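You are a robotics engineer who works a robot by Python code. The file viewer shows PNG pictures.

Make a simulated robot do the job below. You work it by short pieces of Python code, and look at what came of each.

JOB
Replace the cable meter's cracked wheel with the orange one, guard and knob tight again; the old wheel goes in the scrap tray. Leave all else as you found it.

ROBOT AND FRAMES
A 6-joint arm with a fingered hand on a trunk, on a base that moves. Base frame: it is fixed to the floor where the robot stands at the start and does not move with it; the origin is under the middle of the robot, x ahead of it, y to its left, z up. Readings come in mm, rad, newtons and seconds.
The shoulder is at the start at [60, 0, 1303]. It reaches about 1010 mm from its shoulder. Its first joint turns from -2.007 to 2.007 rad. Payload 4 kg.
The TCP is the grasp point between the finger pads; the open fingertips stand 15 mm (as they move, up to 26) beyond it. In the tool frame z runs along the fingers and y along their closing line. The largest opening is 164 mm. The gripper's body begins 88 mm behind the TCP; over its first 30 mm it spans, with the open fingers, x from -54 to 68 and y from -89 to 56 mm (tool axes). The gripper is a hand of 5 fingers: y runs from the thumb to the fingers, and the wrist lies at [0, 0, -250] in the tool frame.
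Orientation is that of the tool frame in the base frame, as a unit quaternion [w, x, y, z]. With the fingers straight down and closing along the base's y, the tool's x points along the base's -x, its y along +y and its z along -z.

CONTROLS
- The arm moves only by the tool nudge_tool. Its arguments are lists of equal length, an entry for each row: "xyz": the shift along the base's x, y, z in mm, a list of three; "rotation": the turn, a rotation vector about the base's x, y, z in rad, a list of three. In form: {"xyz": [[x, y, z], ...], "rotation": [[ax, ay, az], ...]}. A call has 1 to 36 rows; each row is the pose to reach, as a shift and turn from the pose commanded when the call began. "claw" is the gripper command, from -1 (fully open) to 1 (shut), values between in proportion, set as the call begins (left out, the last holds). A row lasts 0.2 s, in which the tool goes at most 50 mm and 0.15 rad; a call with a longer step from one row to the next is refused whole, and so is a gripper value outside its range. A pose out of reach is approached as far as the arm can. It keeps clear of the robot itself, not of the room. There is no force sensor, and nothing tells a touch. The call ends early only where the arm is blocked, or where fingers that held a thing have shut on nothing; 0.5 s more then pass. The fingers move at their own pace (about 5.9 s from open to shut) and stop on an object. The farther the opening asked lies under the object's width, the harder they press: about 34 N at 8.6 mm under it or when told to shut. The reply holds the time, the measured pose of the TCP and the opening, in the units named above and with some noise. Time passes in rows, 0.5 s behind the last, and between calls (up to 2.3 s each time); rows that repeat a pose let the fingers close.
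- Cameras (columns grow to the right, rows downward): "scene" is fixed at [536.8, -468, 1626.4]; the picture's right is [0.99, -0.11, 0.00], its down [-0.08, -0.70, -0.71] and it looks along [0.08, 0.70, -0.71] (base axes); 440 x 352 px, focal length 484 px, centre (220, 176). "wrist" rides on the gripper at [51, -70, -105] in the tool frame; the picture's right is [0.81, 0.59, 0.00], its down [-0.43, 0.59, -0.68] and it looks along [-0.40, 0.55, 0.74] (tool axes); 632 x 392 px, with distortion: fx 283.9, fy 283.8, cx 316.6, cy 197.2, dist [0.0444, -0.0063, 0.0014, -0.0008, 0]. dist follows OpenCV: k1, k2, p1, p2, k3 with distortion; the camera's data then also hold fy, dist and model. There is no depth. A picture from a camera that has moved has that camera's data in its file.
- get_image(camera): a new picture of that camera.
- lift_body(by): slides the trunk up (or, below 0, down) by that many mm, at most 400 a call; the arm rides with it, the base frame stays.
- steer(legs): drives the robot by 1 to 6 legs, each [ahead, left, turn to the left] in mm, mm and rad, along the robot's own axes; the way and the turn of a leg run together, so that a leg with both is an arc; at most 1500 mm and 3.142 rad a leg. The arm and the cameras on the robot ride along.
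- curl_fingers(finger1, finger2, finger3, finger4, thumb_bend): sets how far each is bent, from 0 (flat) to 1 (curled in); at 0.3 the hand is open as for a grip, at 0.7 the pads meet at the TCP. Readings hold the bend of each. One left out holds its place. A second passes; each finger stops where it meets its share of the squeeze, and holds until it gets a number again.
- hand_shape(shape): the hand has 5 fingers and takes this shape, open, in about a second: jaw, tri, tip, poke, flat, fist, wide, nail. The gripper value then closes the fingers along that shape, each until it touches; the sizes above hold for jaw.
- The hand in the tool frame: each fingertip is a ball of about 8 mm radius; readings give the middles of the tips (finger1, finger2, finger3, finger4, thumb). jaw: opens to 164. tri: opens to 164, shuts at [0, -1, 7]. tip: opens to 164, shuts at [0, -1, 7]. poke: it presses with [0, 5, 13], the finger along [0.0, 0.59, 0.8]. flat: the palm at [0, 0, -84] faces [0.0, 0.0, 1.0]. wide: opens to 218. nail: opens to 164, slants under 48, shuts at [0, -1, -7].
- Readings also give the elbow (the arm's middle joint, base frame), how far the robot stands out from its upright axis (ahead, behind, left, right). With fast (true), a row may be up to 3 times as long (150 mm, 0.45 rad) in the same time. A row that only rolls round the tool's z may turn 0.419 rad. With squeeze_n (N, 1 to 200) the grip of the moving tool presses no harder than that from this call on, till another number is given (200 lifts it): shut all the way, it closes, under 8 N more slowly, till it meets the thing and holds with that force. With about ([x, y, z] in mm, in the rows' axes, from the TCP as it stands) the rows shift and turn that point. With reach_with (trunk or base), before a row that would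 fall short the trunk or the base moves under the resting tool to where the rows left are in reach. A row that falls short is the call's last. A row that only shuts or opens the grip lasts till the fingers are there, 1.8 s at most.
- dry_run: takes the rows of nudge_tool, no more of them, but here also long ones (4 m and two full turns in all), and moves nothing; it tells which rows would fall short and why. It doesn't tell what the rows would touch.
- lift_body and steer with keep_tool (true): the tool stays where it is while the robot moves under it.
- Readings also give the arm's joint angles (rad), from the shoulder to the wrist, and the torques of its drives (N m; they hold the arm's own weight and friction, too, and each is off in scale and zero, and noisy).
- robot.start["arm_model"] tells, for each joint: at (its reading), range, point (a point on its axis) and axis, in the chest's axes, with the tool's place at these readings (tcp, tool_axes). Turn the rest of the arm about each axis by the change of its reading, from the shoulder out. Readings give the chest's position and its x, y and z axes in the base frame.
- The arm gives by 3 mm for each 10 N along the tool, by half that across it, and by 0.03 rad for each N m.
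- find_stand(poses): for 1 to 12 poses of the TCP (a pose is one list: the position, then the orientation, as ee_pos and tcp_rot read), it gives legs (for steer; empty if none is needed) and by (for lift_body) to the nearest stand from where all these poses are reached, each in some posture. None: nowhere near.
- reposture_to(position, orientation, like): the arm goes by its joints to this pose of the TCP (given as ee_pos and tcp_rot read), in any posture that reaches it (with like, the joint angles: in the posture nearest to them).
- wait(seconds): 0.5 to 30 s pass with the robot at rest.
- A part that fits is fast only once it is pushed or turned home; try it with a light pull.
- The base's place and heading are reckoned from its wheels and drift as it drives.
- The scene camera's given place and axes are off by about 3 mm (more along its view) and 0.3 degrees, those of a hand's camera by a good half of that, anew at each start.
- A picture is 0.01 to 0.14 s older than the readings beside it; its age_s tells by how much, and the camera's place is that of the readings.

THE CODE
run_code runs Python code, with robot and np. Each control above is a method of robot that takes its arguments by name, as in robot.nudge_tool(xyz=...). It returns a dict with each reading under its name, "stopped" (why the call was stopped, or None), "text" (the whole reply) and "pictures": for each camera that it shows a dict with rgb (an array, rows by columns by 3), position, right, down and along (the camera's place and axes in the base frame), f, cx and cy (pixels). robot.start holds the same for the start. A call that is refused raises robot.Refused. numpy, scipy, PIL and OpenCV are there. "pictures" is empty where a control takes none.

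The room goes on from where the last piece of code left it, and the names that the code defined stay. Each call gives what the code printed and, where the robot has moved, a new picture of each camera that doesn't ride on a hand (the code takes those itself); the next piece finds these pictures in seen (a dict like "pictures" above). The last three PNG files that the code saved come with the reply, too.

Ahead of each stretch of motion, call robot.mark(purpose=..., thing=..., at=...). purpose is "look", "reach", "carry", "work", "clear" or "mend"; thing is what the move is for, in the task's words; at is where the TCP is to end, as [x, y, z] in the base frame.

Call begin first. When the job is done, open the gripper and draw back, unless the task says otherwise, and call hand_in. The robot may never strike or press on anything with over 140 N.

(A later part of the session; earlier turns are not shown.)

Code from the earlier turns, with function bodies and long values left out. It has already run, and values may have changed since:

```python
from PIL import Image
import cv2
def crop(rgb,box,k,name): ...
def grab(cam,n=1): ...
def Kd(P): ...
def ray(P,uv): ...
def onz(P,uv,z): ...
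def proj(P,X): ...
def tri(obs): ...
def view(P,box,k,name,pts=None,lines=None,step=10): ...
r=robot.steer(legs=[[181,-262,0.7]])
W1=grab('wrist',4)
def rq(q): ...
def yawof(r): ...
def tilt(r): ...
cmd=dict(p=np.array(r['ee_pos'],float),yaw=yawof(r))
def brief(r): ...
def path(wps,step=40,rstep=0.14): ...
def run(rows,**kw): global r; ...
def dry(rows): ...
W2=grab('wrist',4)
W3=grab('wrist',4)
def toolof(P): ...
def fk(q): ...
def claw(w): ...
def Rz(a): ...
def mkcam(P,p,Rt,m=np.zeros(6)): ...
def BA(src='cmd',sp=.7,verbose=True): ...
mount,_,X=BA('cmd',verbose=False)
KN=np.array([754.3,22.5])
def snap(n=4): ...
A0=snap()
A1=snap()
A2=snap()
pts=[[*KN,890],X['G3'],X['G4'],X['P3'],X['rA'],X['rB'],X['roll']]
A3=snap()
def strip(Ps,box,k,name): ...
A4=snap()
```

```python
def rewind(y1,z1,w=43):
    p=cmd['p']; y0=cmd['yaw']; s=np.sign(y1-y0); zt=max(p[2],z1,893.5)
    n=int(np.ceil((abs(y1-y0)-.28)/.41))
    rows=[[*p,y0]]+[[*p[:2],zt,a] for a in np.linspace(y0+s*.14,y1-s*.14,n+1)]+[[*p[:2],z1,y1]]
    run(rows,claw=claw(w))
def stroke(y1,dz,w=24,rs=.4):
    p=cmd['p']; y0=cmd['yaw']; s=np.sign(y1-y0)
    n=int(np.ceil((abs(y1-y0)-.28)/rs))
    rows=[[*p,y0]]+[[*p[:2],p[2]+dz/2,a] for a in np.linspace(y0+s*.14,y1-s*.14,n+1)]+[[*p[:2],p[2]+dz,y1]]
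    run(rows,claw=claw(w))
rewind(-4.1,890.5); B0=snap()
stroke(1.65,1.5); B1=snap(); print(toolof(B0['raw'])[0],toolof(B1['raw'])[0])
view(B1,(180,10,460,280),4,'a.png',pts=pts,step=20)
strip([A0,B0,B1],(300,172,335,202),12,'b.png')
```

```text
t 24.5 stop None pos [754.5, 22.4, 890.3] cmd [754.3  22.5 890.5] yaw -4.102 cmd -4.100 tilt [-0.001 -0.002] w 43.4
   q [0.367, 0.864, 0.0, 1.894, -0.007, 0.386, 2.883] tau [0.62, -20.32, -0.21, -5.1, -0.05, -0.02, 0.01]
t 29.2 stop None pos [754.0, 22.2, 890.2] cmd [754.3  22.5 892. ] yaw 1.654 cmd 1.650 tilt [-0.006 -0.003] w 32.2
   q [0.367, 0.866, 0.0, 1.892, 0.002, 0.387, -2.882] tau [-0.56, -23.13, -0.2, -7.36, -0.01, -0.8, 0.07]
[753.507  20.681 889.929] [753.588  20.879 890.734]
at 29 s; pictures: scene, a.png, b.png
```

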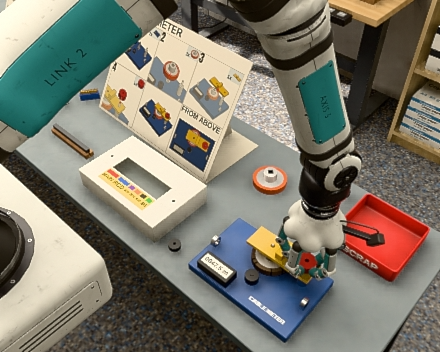

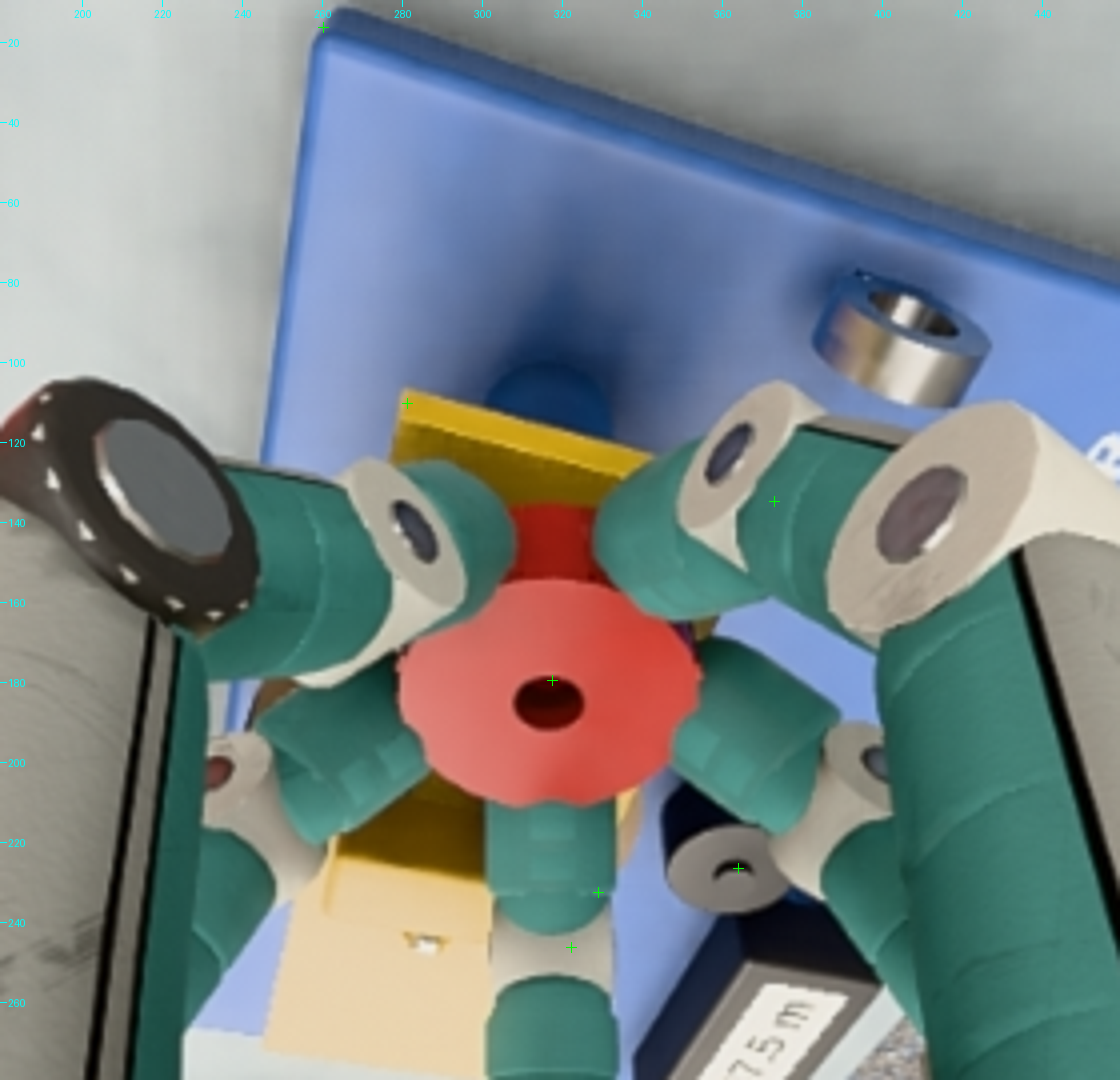

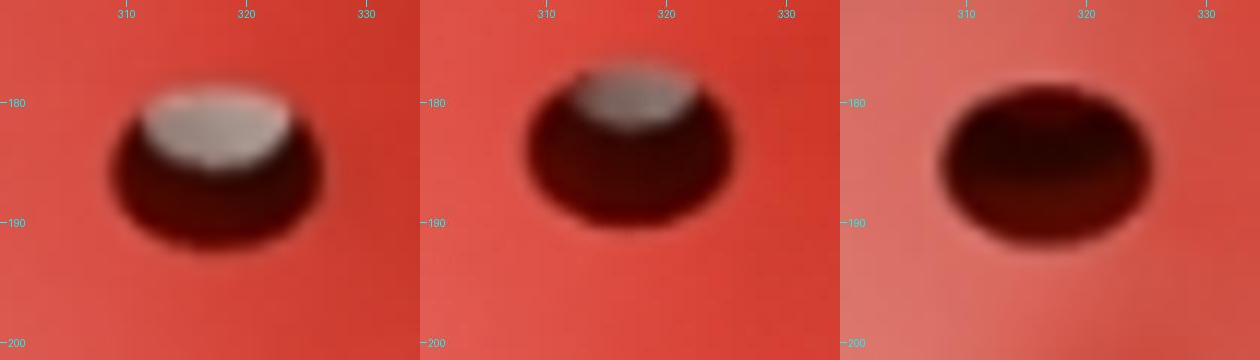

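```python
rewind(-4.1,890); B2=snap()
stroke(1.65,2); B3=snap(); print(toolof(B2['raw'])[0],toolof(B3['raw'])[0])
view(B3,(180,10,460,280),4,'a.png',pts=pts,step=20)
strip([B0,B2,B3],(300,172,335,202),12,'b.png')
view(B2,(220,100,420,280),5,'c.png',pts=[[*KN,890]])
```

```text
t 33.8 stop None pos [753.4, 22.3, 889.6] cmd [754.3  22.5 890. ] yaw -4.102 cmd -4.100 tilt [-0.004  0.005] w 42.9
   q [0.37, 0.866, 0.0, 1.895, 0.012, 0.382, 2.862] tau [0.09, -20.24, -0.5, -5.04, -0.14, -0.05, 0.01]
t 38.6 stop None pos [754.6, 23.4, 890.5] cmd [754.3  22.5 892. ] yaw 1.654 cmd 1.650 tilt [-0.001 -0.004] w 31.8
   q [0.365, 0.866, 0.0, 1.894, -0.005, 0.386, -2.875] tau [-0.17, -24.71, -0.33, -7.54, 0.19, -0.67, -0.05]
[753.765  21.615 889.134] [753.976  21.909 889.463]
at 39 s; pictures: scene, a.png, b.png, c.png
```

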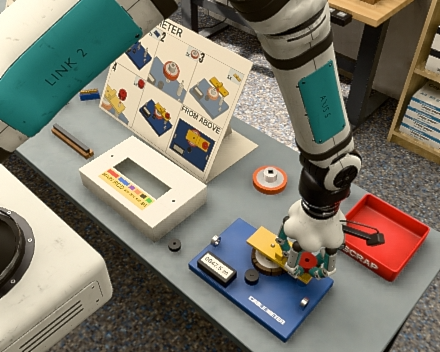

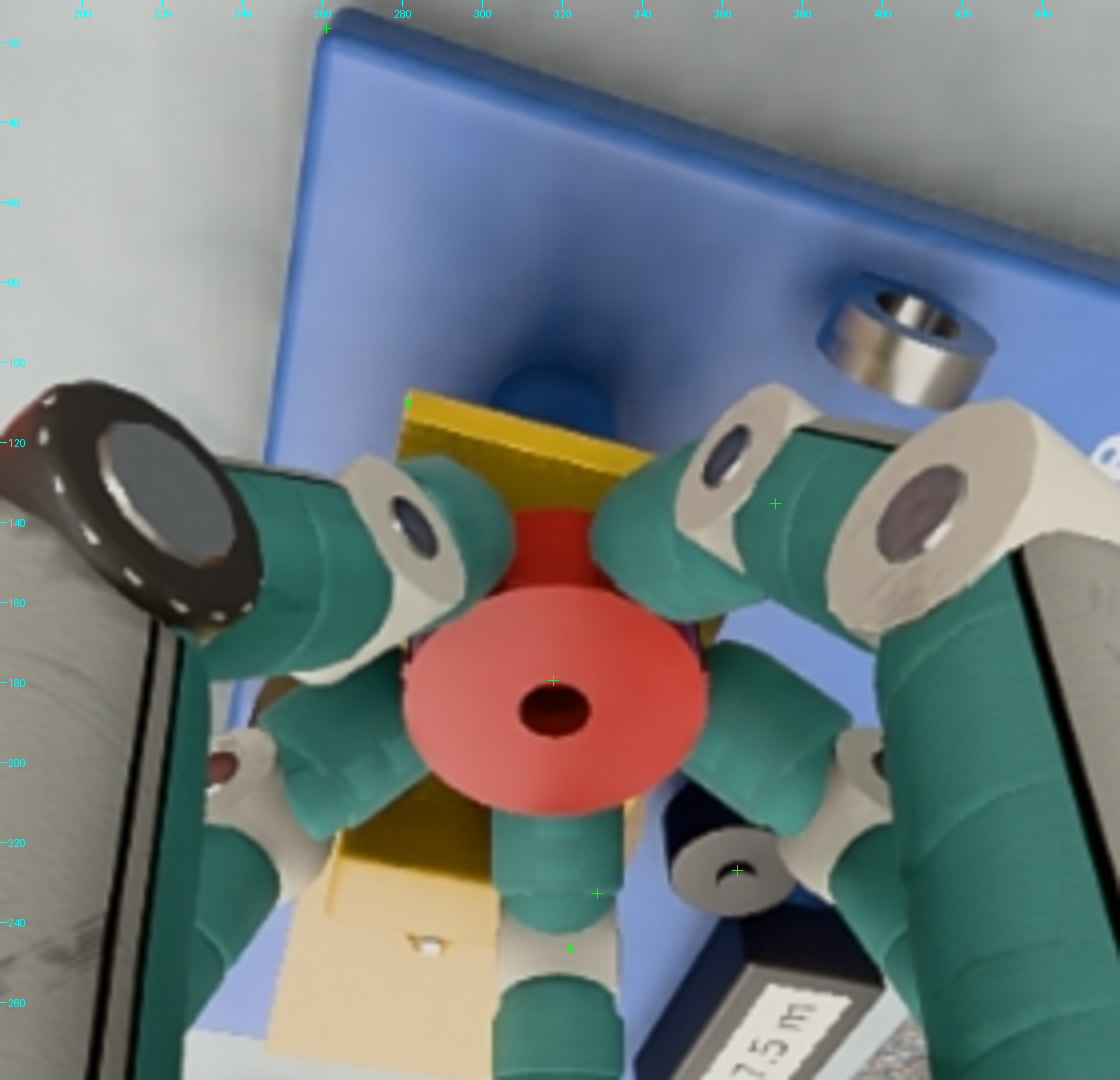

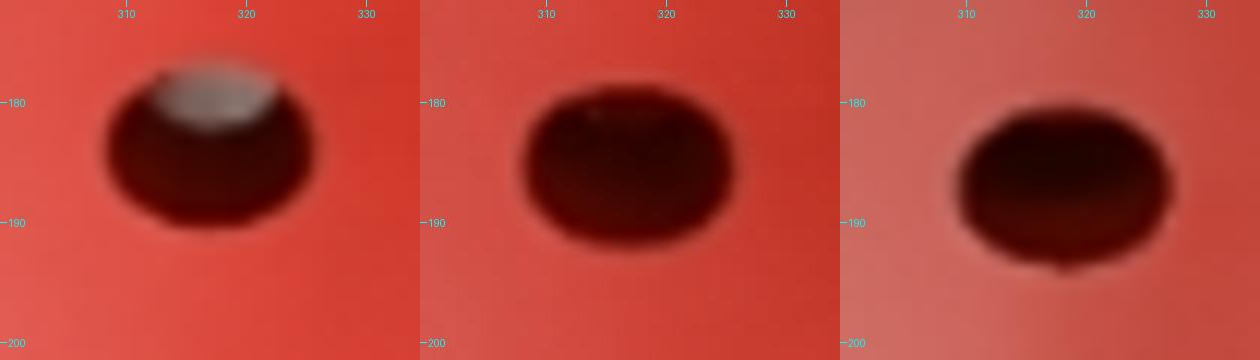

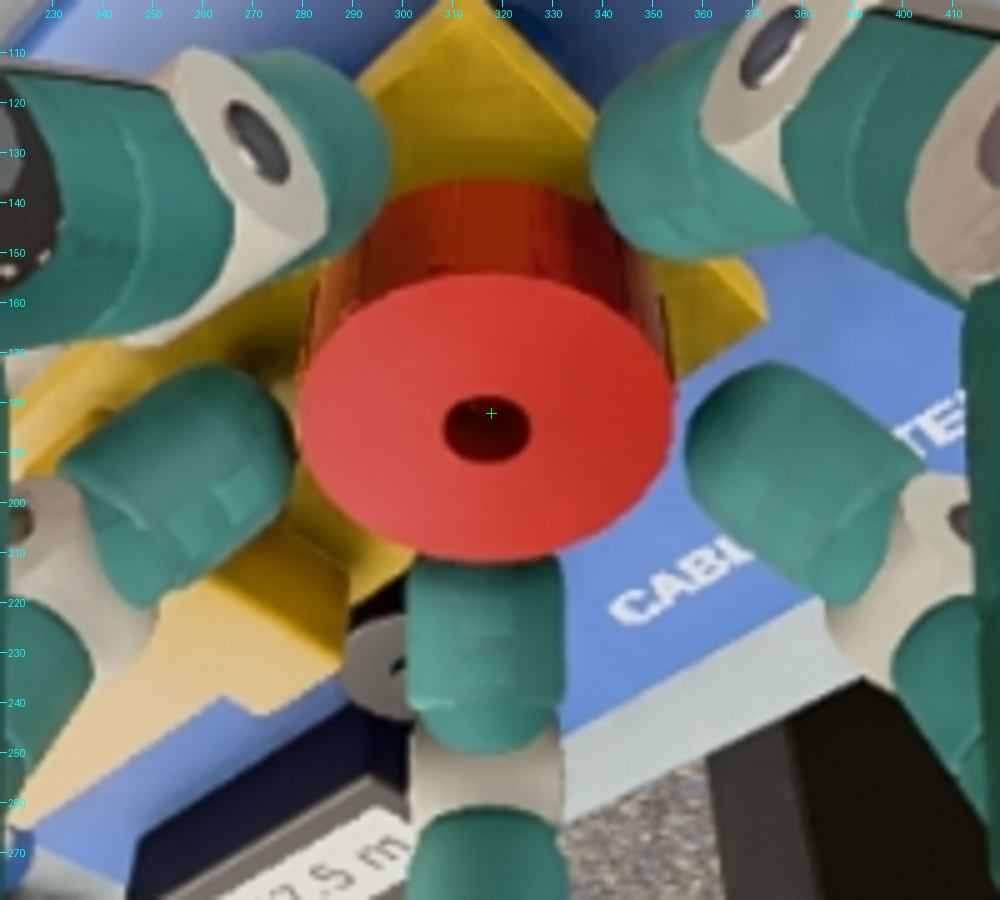

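```python
rewind(-4.1,891); B4=snap()
stroke(1.65,2); B5=snap(); print(toolof(B4['raw'])[0],toolof(B5['raw'])[0])
view(B5,(180,10,460,280),4,'a.png',pts=pts,step=20)
view(B4,(220,100,420,280),5,'c.png',pts=[[*KN,890]])
```

```text
t 43.4 stop None pos [754.3, 23.3, 891.6] cmd [754.3  22.5 891. ] yaw -4.099 cmd -4.100 tilt [ 0. -0.] w 42.7
   q [0.365, 0.862, 0.0, 1.897, -0.005, 0.382, 2.882] tau [-0.07, -19.72, -0.48, -5.06, -0.01, 0.08, 0.03]
t 48.1 stop None pos [754.1, 22.3, 891.6] cmd [754.3  22.5 893. ] yaw 1.650 cmd 1.650 tilt [-0.003 -0.   ] w 31.4
   q [0.367, 0.86, 0.0, 1.897, 0.0, 0.384, -2.876] tau [0.77, -22.99, -0.36, -5.62, -0.19, 0.06, 0.07]
[753.309  22.929 890.74 ] [754.587  22.742 891.255]
at 48 s; pictures: scene, a.png, c.png
```

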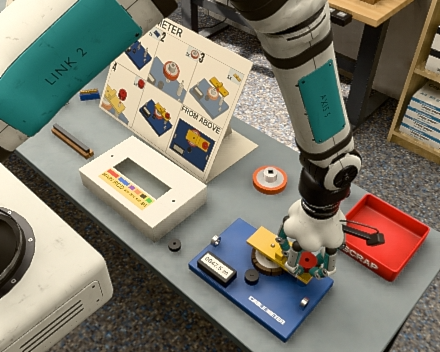

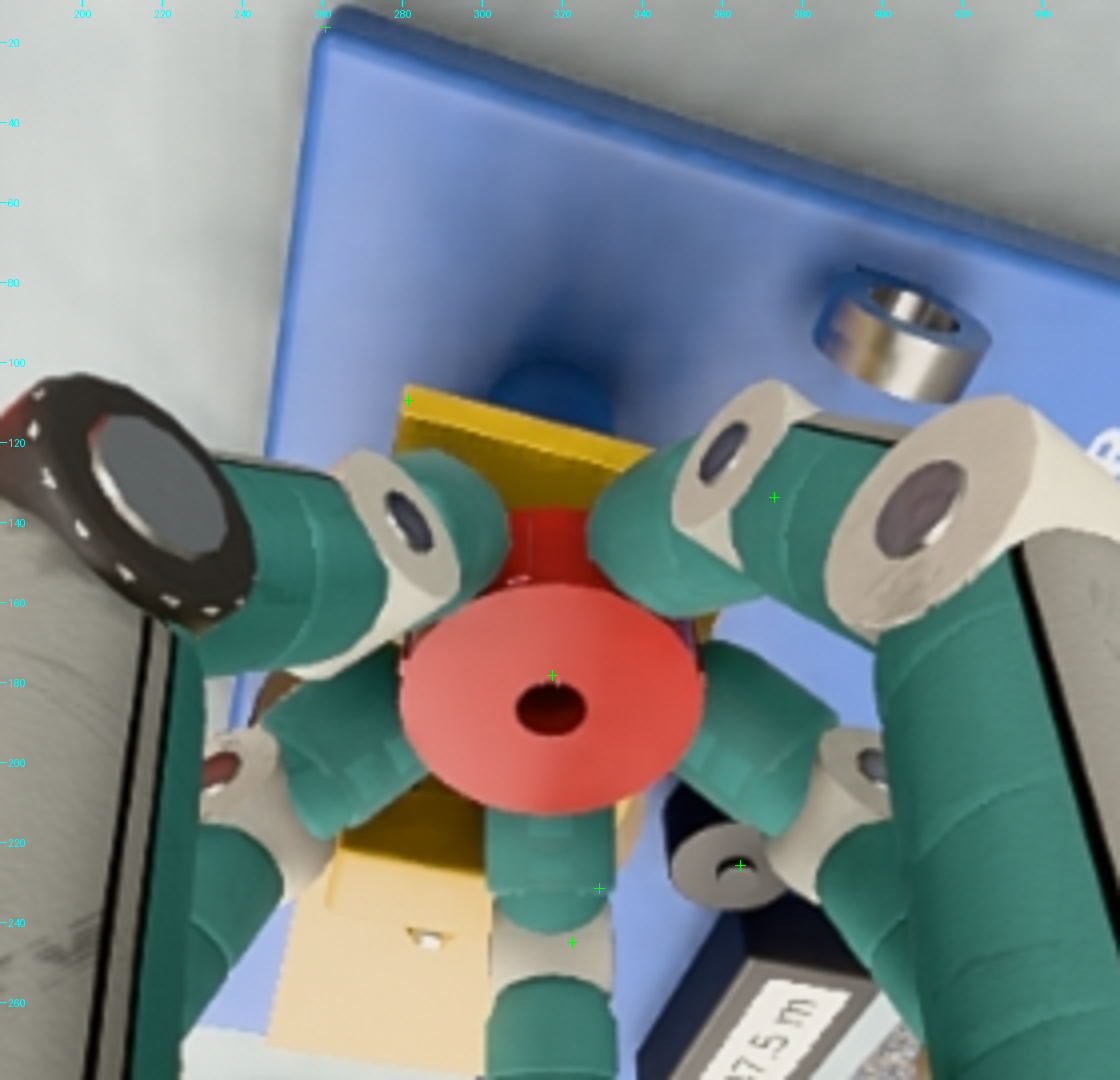

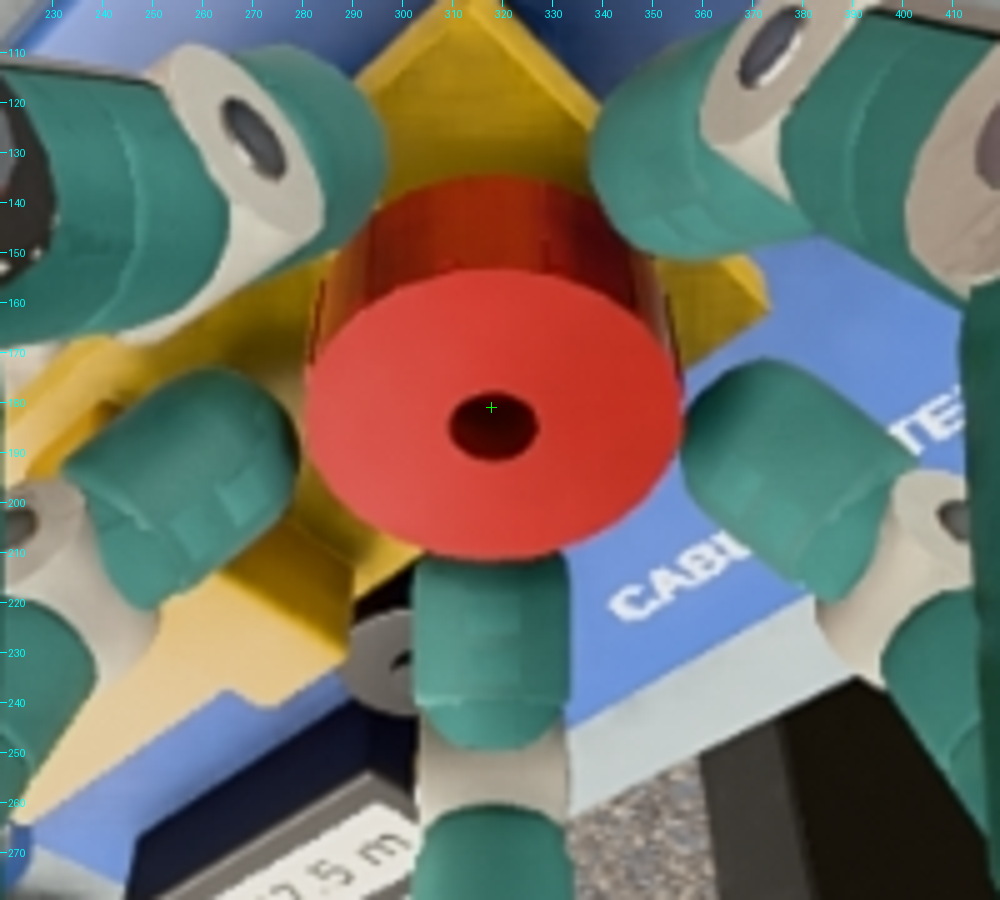

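```python
def hole(P,c=(317,186),h=16):
    im=P['rgb'][c[1]-h:c[1]+h,c[0]-h:c[0]+h].astype(np.float32); f=im[...,0]-im[...,1]
    f=cv2.resize(f,None,fx=8,fy=8,interpolation=cv2.INTER_CUBIC); bg=np.median(f); m=(f<(bg+np.percentile(f,8))/2).astype(np.uint8)
    cs,_=cv2.findContours(m,cv2.RETR_EXTERNAL,cv2.CHAIN_APPROX_NONE); e=cv2.fitEllipse(max(cs,key=cv2.contourArea))
    return np.array([(e[0][0]+.5)/8-.5+c[0]-h,(e[0][1]+.5)/8-.5+c[1]-h]),np.array(e[1])/8
def shift(P,Q,c,h=8,s=10,c2=None):
    c2=c if c2 is None else c2
    up=lambda a:cv2.resize(a.astype(np.float32),None,fx=8,fy=8,interpolation=cv2.INTER_CUBIC)
    t=up(P['rgb'][c[1]-h:c[1]+h,c[0]-h:c[0]+h]); I=up(Q['rgb'][c2[1]-h-s:c2[1]+h+s,c2[0]-h-s:c2[0]+h+s])
    m=cv2.matchTemplate(I,t,cv2.TM_CCOEFF_NORMED); _,mx,_,l=cv2.minMaxLoc(m); return np.array(l)/8-s+np.array(c2)-c,round(mx,2)
for P in (A0,B0,B2,B4): print(hole(P),shift(A0,P,(372,166),6),shift(A0,P,(271,243),7))
for P in (A4,B1,B3,B5): print(hole(P),shift(A4,P,(281,112),6),shift(A4,P,(285,249),7))
```

```text
(array([317.697, 185.325]), array([13.198, 17.09 ])) (array([0., 0.]), 1.0) (array([0., 0.]), 1.0)
(array([317.139, 183.538]), array([13.356, 16.739])) (array([-1.5  , -3.375]), 0.99) (array([ 0.5, -3. ]), 0.99)
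(array([316.911, 185.32 ]), array([12.755, 17.38 ])) (array([-0.875, -3.375]), 0.99) (array([ 0.   , -3.125]), 1.0)
(array([318.295, 184.761]), array([12.904, 17.18 ])) (array([-0.25, -5.25]), 0.99) (array([ 0.875, -4.625]), 0.99)
(array([316.581, 187.186]), array([12.83 , 17.232])) (array([0., 0.]), 1.0) (array([0., 0.]), 1.0)
(array([316.296, 185.023]), array([12.277, 17.426])) (array([ 0.125, -3.125]), 1.0) (array([ 0.25 , -3.625]), 0.8)
(array([317.799, 186.758]), array([12.322, 17.407])) (array([ 1.375, -3.   ]), 0.99) (array([ 1.125, -3.25 ]), 0.86)
(array([316.883, 186.207]), array([12.713, 16.96 ])) (array([ 0.75, -4.25]), 1.0) (array([ 1.  , -4.75]), 0.84)
at 48 s; pictures: none, as the robot has not moved
```

```python
run([[*KN,895.5,1.65]]); B6=snap()
for P in (B5,B6): print(hole(P),shift(A4,P,(281,112),6),shift(A4,P,(285,249),7),toolof(P['raw'])[0])
```

```text
t 48.7 stop None pos [754.1, 22.3, 891.7] cmd [754.3  22.5 895.5] yaw 1.649 cmd 1.650 tilt [-0.004 -0.002] w 31.1
   q [0.367, 0.86, 0.0, 1.897, 0.0, 0.386, -2.873] tau [1.54, -24.68, -0.38, -6.55, -0.19, -0.06, 0.02]
(array([316.883, 186.207]), array([12.713, 16.96 ])) (array([ 0.75, -4.25]), 1.0) (array([ 1.  , -4.75]), 0.84) [754.587  22.742 891.255]
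(array([316.927, 185.794]), array([12.77 , 16.794])) (array([ 0.5 , -4.25]), 0.99) (array([ 1.375, -4.875]), 0.84) [754.645  22.763 891.368]
at 49 s; pictures: scene
```

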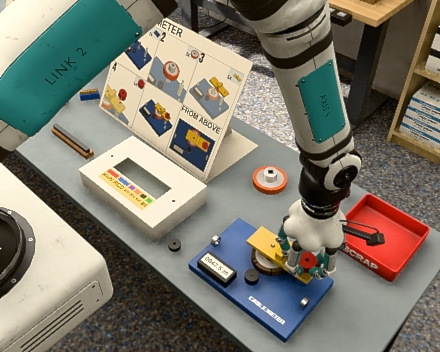

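```python
rewind(-4.1,892); B7=snap()
stroke(1.65,3.5); B8=snap(); print(toolof(B7['raw'])[0],toolof(B8['raw'])[0])
print(hole(B7),shift(A0,B7,(372,166),6),shift(A0,B7,(271,243),7))
print(hole(B8),shift(A4,B8,(281,112),6,s=14),shift(A4,B8,(285,249),7,s=14))
view(B8,(180,10,460,280),4,'a.png',pts=pts,step=20)
```

```text
t 53.3 stop None pos [754.1, 23.4, 893.5] cmd [754.3  22.5 892. ] yaw -4.102 cmd -4.100 tilt [-0.004  0.002] w 43.9
   q [0.368, 0.86, 0.0, 1.895, 0.009, 0.386, 2.866] tau [0.21, -20.48, -0.23, -4.64, -0.17, -0.04, 0.02]
t 57.8 stop None pos [752.8, 23.8, 895.7] cmd [754.3  22.5 895.5] yaw 1.651 cmd 1.650 tilt [-0.004 -0.002] w 31.6
   q [0.368, 0.85, 0.0, 1.901, 0.005, 0.391, -2.883] tau [0.27, -19.7, -0.36, -4.97, -0.02, 0.13, 0.08]
[753.793  22.888 893.308] [754.205  21.076 896.319]
(array([318.429, 186.512]), array([13.118, 16.794])) (array([-0.375, -4.5  ]), 0.98) (array([ 1.5  , -5.125]), 0.99)
(array([318.26 , 187.318]), array([12.414, 16.999])) (array([ 1.375, -8.75 ]), 0.99) (array([  1.375, -10.75 ]), 0.8)
at 58 s; pictures: scene, a.png
```

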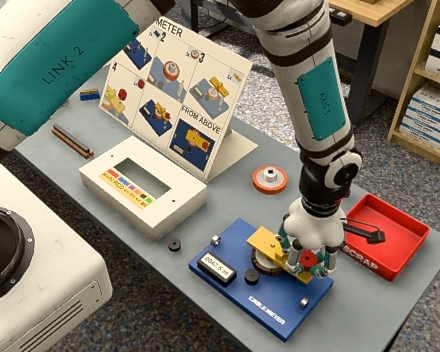

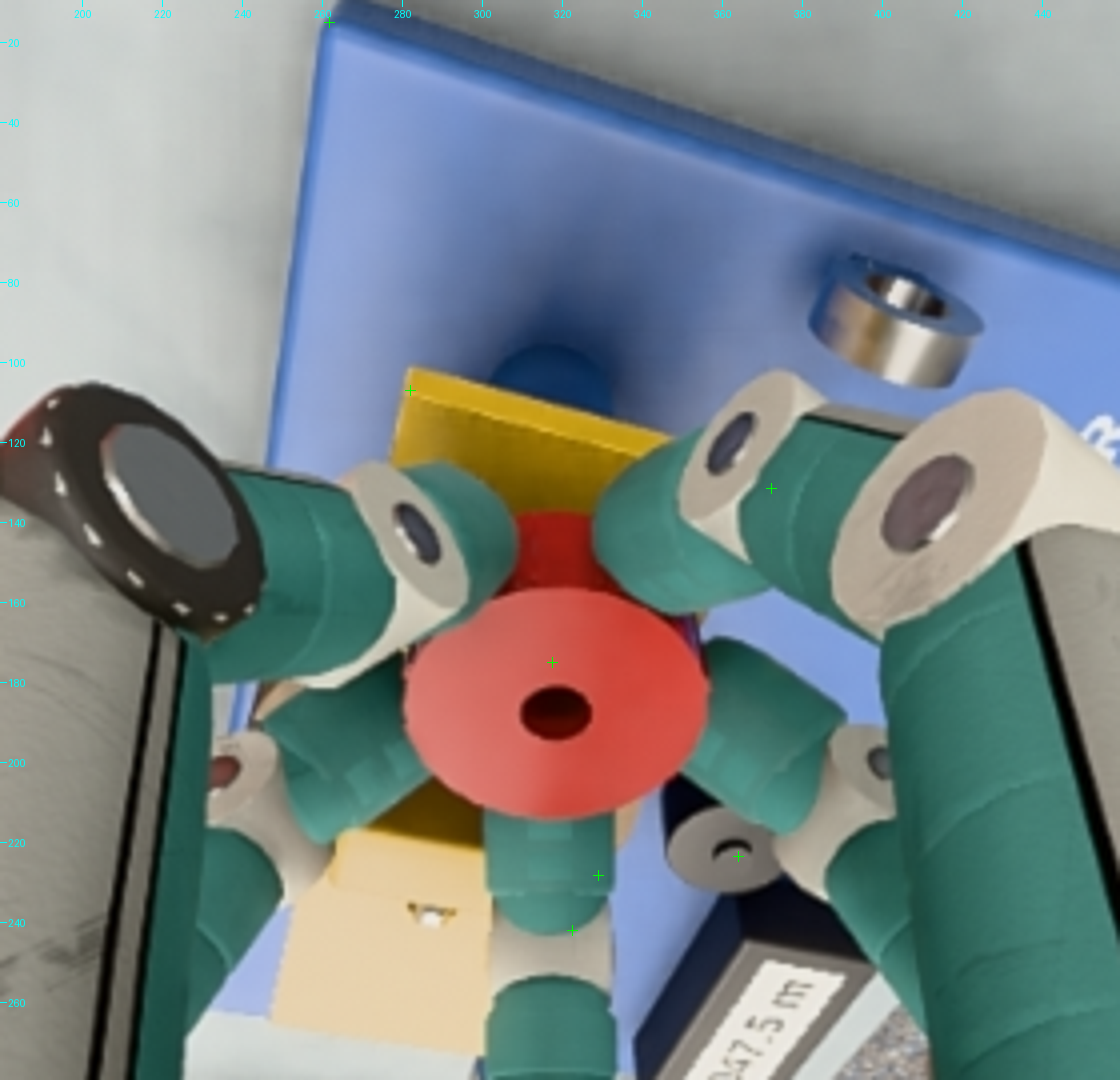

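```python
mount,C,X=BA('cmd',verbose=False)
from scipy.ndimage import map_coordinates, gaussian_filter1d
def edgepts(P,a,b,n=15,w=4,fn=None):
    a=np.array(a,float);b=np.array(b,float);d=(b-a)/np.linalg.norm(b-a);nr=np.array([-d[1],d[0]]);out=[]
    s=np.arange(-w,w+.01,.1); im=P['rgb'].astype(float)
    for t in np.linspace(0,1,n):
        q=a+(b-a)*t+s[:,None]*nr
        pr=np.array([map_coordinates(im[...,c],[q[:,1],q[:,0]],order=1,mode='nearest') for c in range(3)])
        g=np.linalg.norm(gaussian_filter1d(pr,7,axis=1,order=1,mode='nearest'),axis=0); out.append(q[g.argmax()])
    return np.array(out)
E={1:edgepts(W1,(268,4),(228,42)),2:edgepts(W2,(190,137),(350,266)),3:edgepts(W3,(320,248),(450,181))}
for z in (800,803,806,809):
    Q={k:np.array([onz(C[k],uv,z)[:2] for uv in E[k]]) for k in E}
    al=Q[2]; c=al.mean(0); nr=np.linalg.svd(al-c)[2][1]
    print(z,{k:(round(((Q[k]-c)@nr).mean(),2),round(((Q[k]-c)@nr).std(),2)) for k in Q},nr,c@nr)
print('corner',onz(C[3],(313,251),805))
def zat(P,uv,xy):
    o,v=ray(P,uv); t=(np.array(xy)-o[:2])@v[:2]/(v[:2]@v[:2]); return o+t*v
a=onz(A0,(317.7,154.7),891.3); print(a,onz(A0,(317.7,212.3),891.3),onz(A0,(317.7,185.3),891.3),zat(A0,(317.7,136),a[:2]))
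a=onz(C[1],(305,171.7),820.7); 
e1=edgepts(W1,(262,199),(350,145),w=3); e2=edgepts(W1,(262,191),(350,136),w=3)
a=onz(C[1],e1[7],820.7); print(a,zat(C[1],e2[7],a[:2]),e1[7],e2[7])
print('guard bottom',zat(C[1],(305,219),X['G4'][:2]),zat(C[1],(305,224),X['G4'][:2]))
```

```text
cmd cost 16.322830317466003 mount [-0.482 -0.478 -0.009] [-0.941  2.146  1.237]
800 {1: (np.float64(0.03), np.float64(1.11)), 2: (np.float64(0.0), np.float64(0.98)), 3: (np.float64(-0.41), np.float64(0.19))} [ 0.656 -0.755] 658.4331783083686
803 {1: (np.float64(2.46), np.float64(1.1)), 2: (np.float64(-0.0), np.float64(0.97)), 3: (np.float64(-1.16), np.float64(0.18))} [ 0.656 -0.755] 656.1401537111398
806 {1: (np.float64(4.9), np.float64(1.08)), 2: (np.float64(0.0), np.float64(0.96)), 3: (np.float64(-1.91), np.float64(0.18))} [ 0.656 -0.755] 653.8471291139108
809 {1: (np.float64(7.33), np.float64(1.07)), 2: (np.float64(0.0), np.float64(0.95)), 3: (np.float64(-2.65), np.float64(0.18))} [ 0.656 -0.755] 651.5541045166814
corner [ 750.257 -212.522  805.   ]
[771.632  22.322 891.3  ] [736.111  22.781 891.3  ] [754.354  22.546 891.3  ] [771.632  22.258 875.76 ]
[752.134 -39.918 820.7  ] [752.507 -39.909 804.804] [305.791 171.659] [305.788 163.161]
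guard bottom [750.201  -8.108 862.134] [750.015  -8.114 869.293]
at 58 s; pictures: none, as the robot has not moved
```

```python
th=np.radians(41.0); nv=np.array([np.cos(th),np.sin(th)]); tv=np.array([np.sin(th),-np.cos(th)])
nt=lambda p:np.array([p[:2]@nv,p[:2]@tv]); xy=lambda n,t:n*nv+t*tv
print('tray',[nt(onz(C[2],uv,805)) for uv in [(345,213),(445,160)]])
KP=xy(630,590); print(KP)
robot.mark(purpose='carry',thing='knob',at=[*KP,822])
run(path([[*KN,915,1.65,6],[*(KN+tv*12),925,1.55],[*(KP-tv*20),915,1.25,30],[*KP,885,1.1,30],[*KP,832,0.9,20]]))
C0=snap(); print(hole(C0))
S1=grab('scene',6)
view(C0,(0,0,632,392),2,'a.png',step=40)
view(S1,(235,215,400,350),7,'b.png')
```

```text
tray [array([711.108, 593.136]), array([711.717, 461.675])]
[862.542 -31.961]
t 61.1 stop None pos [862.6, -31.5, 832.8] cmd [862.5 -32.  832. ] yaw 0.902 cmd 0.900 tilt [0.002 0.001] w 31.6
   q [0.518, 1.136, 0.0, 1.487, -0.003, 0.517, -2.276] tau [0.09, -24.06, -0.39, -5.88, -0.18, 0.02, 0.04]
(array([318.499, 186.401]), array([12.947, 16.855]))
at 61 s; pictures: scene, a.png, b.png
```

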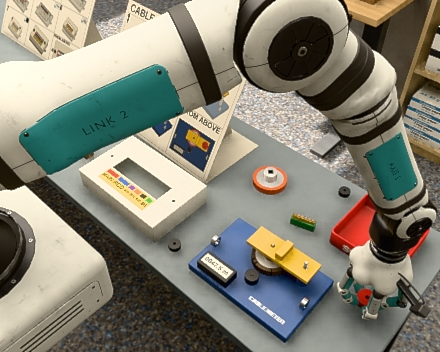

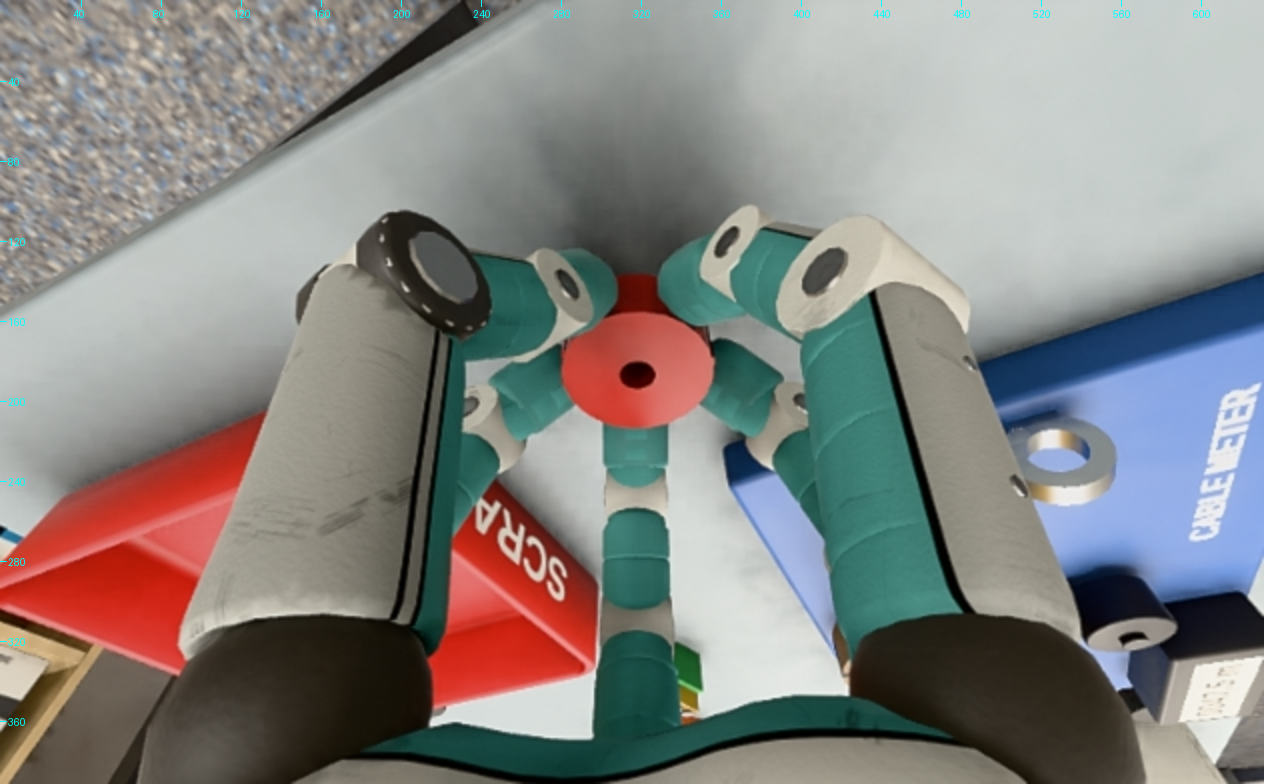

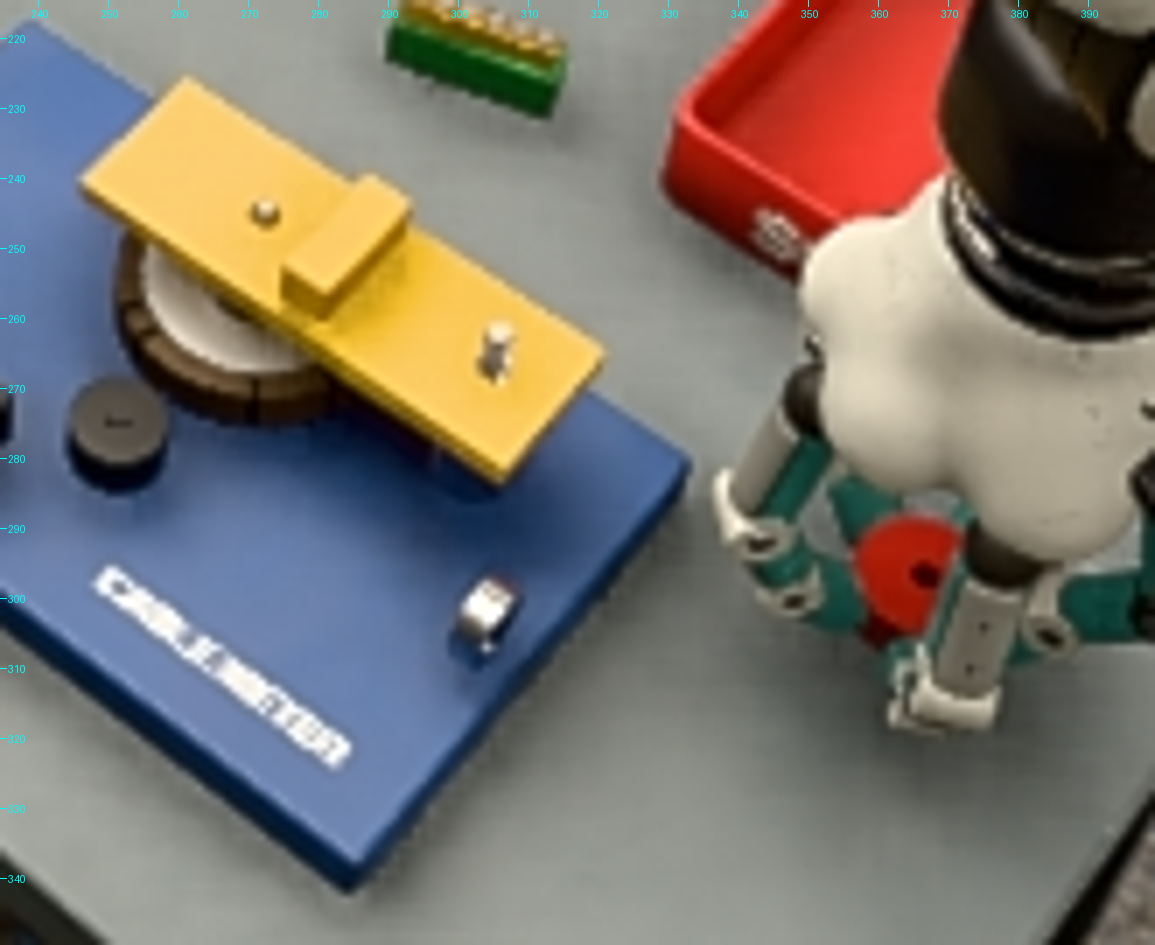

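```python
run(path([[*KP,821.3,0.9]],step=4)); C1=snap(); print(hole(C1),toolof(C1['raw'])[0],toolof(C0['raw'])[0])
```

```text
t 62.2 stop None pos [862.1, -31.5, 821.1] cmd [862.5 -32.  821.3] yaw 0.902 cmd 0.900 tilt [ 0.001 -0.002] w 31.6
   q [0.52, 1.162, 0.0, 1.468, -0.003, 0.508, -2.278] tau [0.19, -24.58, -0.34, -5.44, -0.1, 0.01, 0.02]
(array([318.407, 186.375]), array([12.935, 16.816])) [863.425 -31.031 821.696] [862.628 -31.008 833.17 ]
at 62 s; pictures: scene
```

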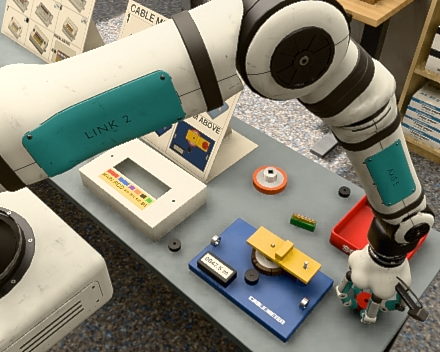

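```python
run([[*KP,819.3,0.9]]); C2=snap(); print(hole(C2),toolof(C2['raw'])[0])
print(shift(C1,C2,(365,225),7),shift(C1,C2,(530,230),16), (proj(C2,X['P3'])-proj(C1,X['P3'])))
```

```text
t 62.7 stop None pos [862.6, -31.5, 819.3] cmd [862.5 -32.  819.3] yaw 0.902 cmd 0.900 tilt [ 0.001 -0.002] w 31.7
   q [0.52, 1.168, 0.0, 1.466, -0.003, 0.506, -2.278] tau [0.71, -24.08, -0.38, -5.93, -0.11, 0.02, -0.03]
(array([318.351, 186.391]), array([13.027, 16.738])) [862.405 -31.7   820.035]
(array([-0.25 , -0.125]), 1.0) (array([2.   , 3.375]), 1.0) [[0.383 2.734]]
at 63 s; pictures: scene
```

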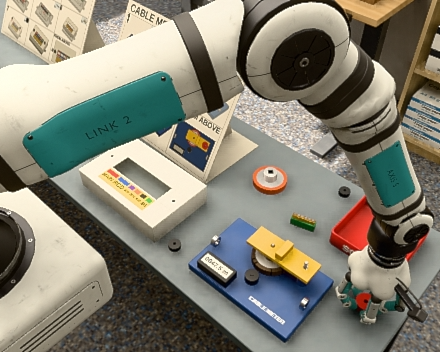

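```python
run([[*KP,817.3,0.9]]); C3=snap(); print(hole(C3),toolof(C3['raw'])[0],r['fingertips'])
print(shift(C2,C3,(530,230),16))
```

```text
t 63.4 stop None pos [862.4, -31.9, 817.6] cmd [862.5 -32.  817.3] yaw 0.902 cmd 0.900 tilt [ 0.001 -0.002] w 31.7
   q [0.52, 1.175, 0.0, 1.459, -0.003, 0.506, -2.278] tau [0.99, -22.74, -0.22, -4.92, -0.14, 0.08, 0.01]
(array([318.133, 186.61 ]), array([12.95 , 16.681])) [862.923 -31.86  818.161] [[22.1, -7.1, 6.1], [13.4, 17.4, 4.9], [-13.6, 18.3, 5.5], [-20.9, -6.5, 4.8], [0.0, -21.5, 6.2]]
(array([3.75 , 2.375]), 0.99)
at 63 s; pictures: scene
```

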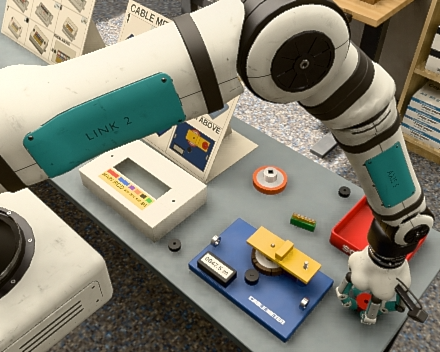

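```python
robot.mark(purpose='clear',thing='knob',at=[*KP,890])
run([[*KP,817.3,0.9]]+path([[*KP,840,0.9,12],[*KP,890,0.85,30]]).tolist(),claw=claw(46))
C4=snap()
GC=np.array([721.6,58.1]); GY=th
robot.mark(purpose='reach',thing='guard',at=[*GC,886])
run(path([[*(KP*.7+GC*.3),930,0.8],[*GC,935,GY]]),claw=claw(80))
r=robot.hand_shape(shape='tri'); print(r['text'])
D0=snap()
view(C4,(0,0,632,392),2,'a.png',step=40,pts=[[*KP,822]])
view(D0,(0,0,632,392),2,'b.png',step=40,pts=pts)
```

```text
t 65.7 stop None pos [862.1, -33.7, 889.7] cmd [862.5 -32.  890. ] yaw 0.851 cmd 0.850 tilt [ 0.003 -0.003] w 46.6
   q [0.522, 1.0, 0.0, 1.571, -0.003, 0.567, -2.229] tau [0.43, -23.2, -0.66, -6.54, -0.11, 0.18, -0.01]
t 67.3 stop None pos [720.5, 59.9, 937.8] cmd [721.6  58.1 935. ] yaw 0.715 cmd 0.716 tilt [-0.002 -0.001] w 79.7
   q [0.269, 0.724, 0.0, 1.997, 0.003, 0.422, -1.848] tau [0.71, -18.23, -0.12, -5.35, -0.04, 0.16, 0.01]
time_s: 68.2
ee_pos: [720.5, 59.9, 937.9]
tcp_rot: [-0.001, -0.35, 0.937, 0.0]
grip_width: 157.2
shape: tri
bend: [0.08, 0.31, 0.31, 0.0, 0.32]
fingertips: [[110.3, -35.1, -8.5], [52.0, 73.1, 7.7], [-51.6, 72.6, 6.5], [-111.0, -36.2, -8.5], [-0.6, -88.8, 6.5]]
joint angles: [0.271, 0.724, 0.0, 1.995, 0.007, 0.422, -1.852]
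joint torques: [0.18, -18.73, -0.37, -5.19, -0.09, 0.06, 0.05]
elbow: [540.6, -25.0, 1540.1]
trunk travel left (down, up): [-831.0, 159.0]
robot x, y, heading: [253.0, -180.4, 0.717]
stands out: [633.0, 343.0, 311.0, 308.0]
chest position: [256.7, -178.9, 1303.4]
chest axes: [[0.7574, 0.6529, -0.0016], [-0.6529, 0.7574, -0.0003], [0.001, 0.0013, 1.0]]
at 68 s; pictures: scene, a.png, b.png
```

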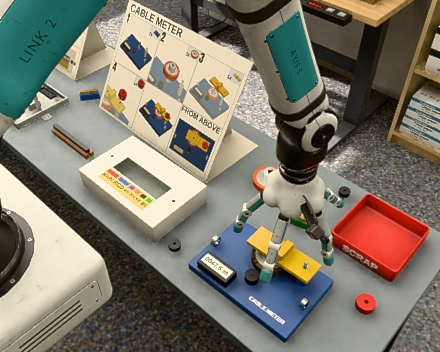

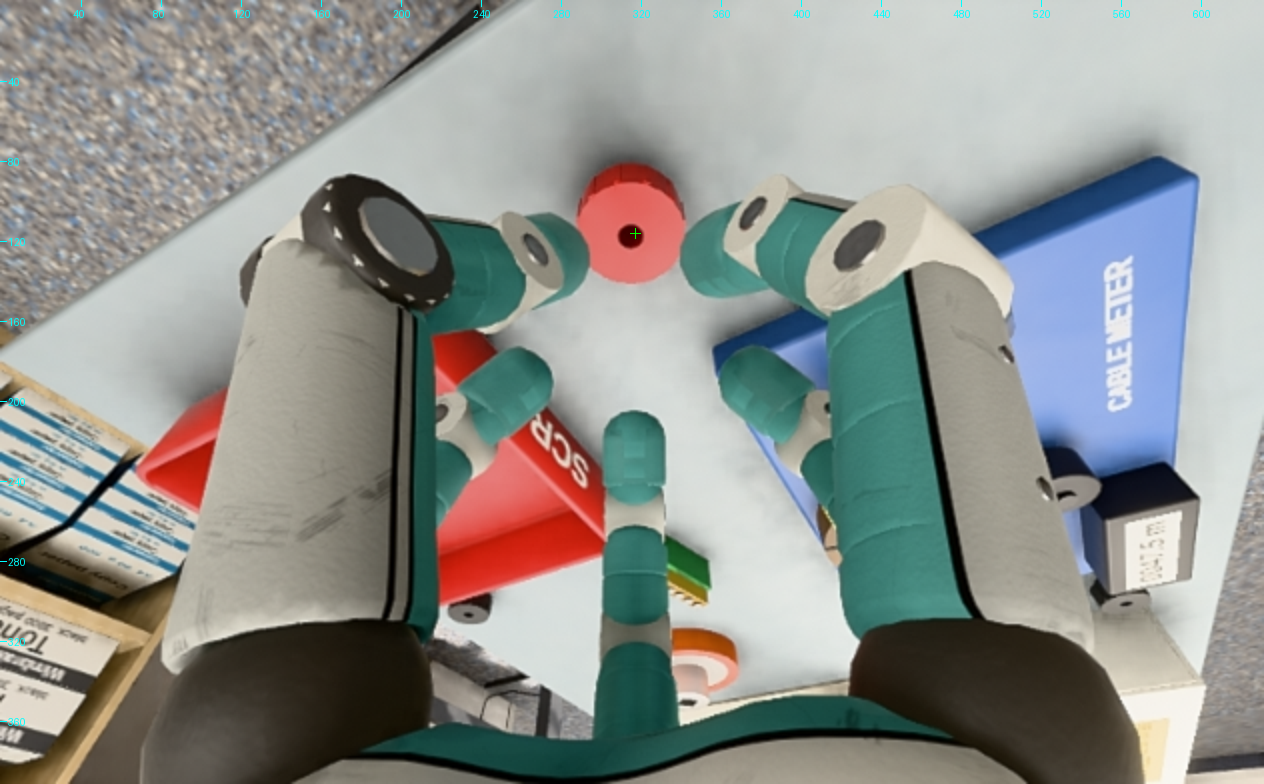

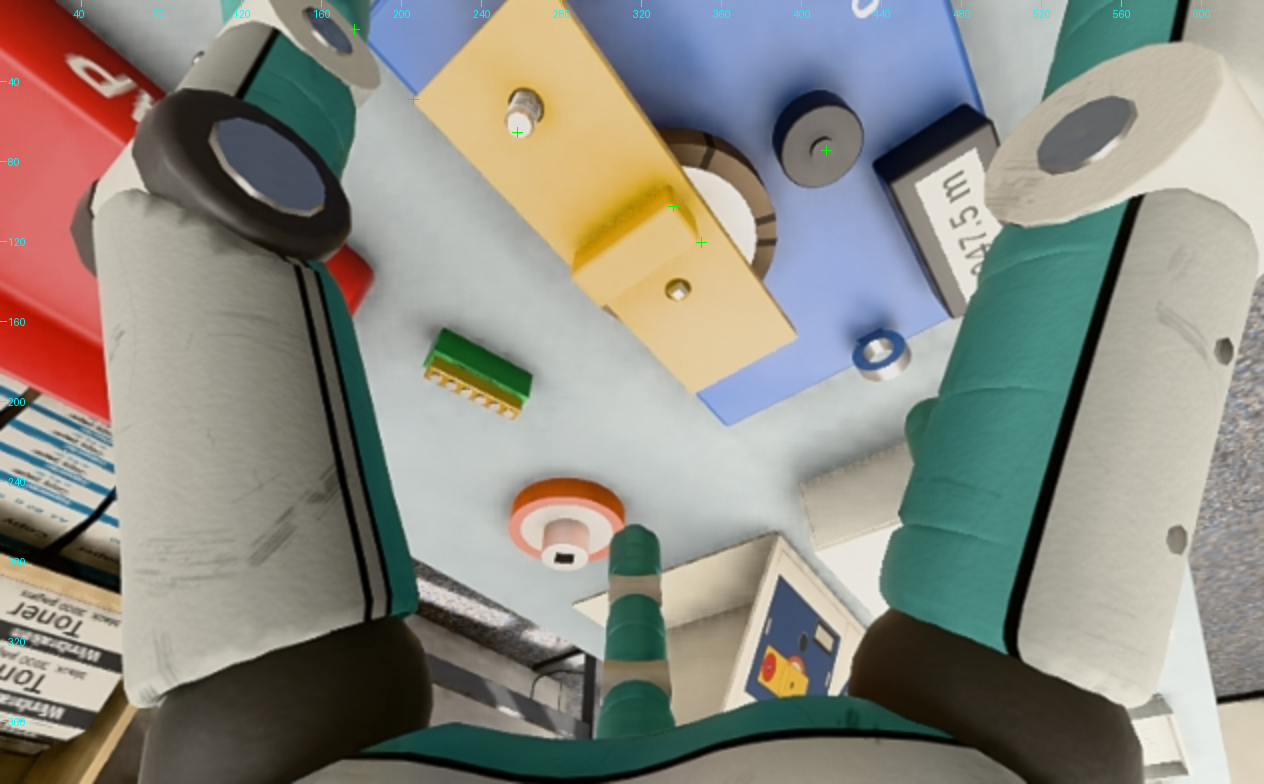

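```python
print(toolof(D0['raw'])[0])
view(D0,(195,0,415,220),5,'a.png',pts=pts)
view(D0,(240,35,285,80),20,'b.png')
view(D0,(320,128,358,162),24,'c.png')
```

```text
[722.03   57.556 936.976]
at 68 s; pictures: a.png, b.png, c.png
```

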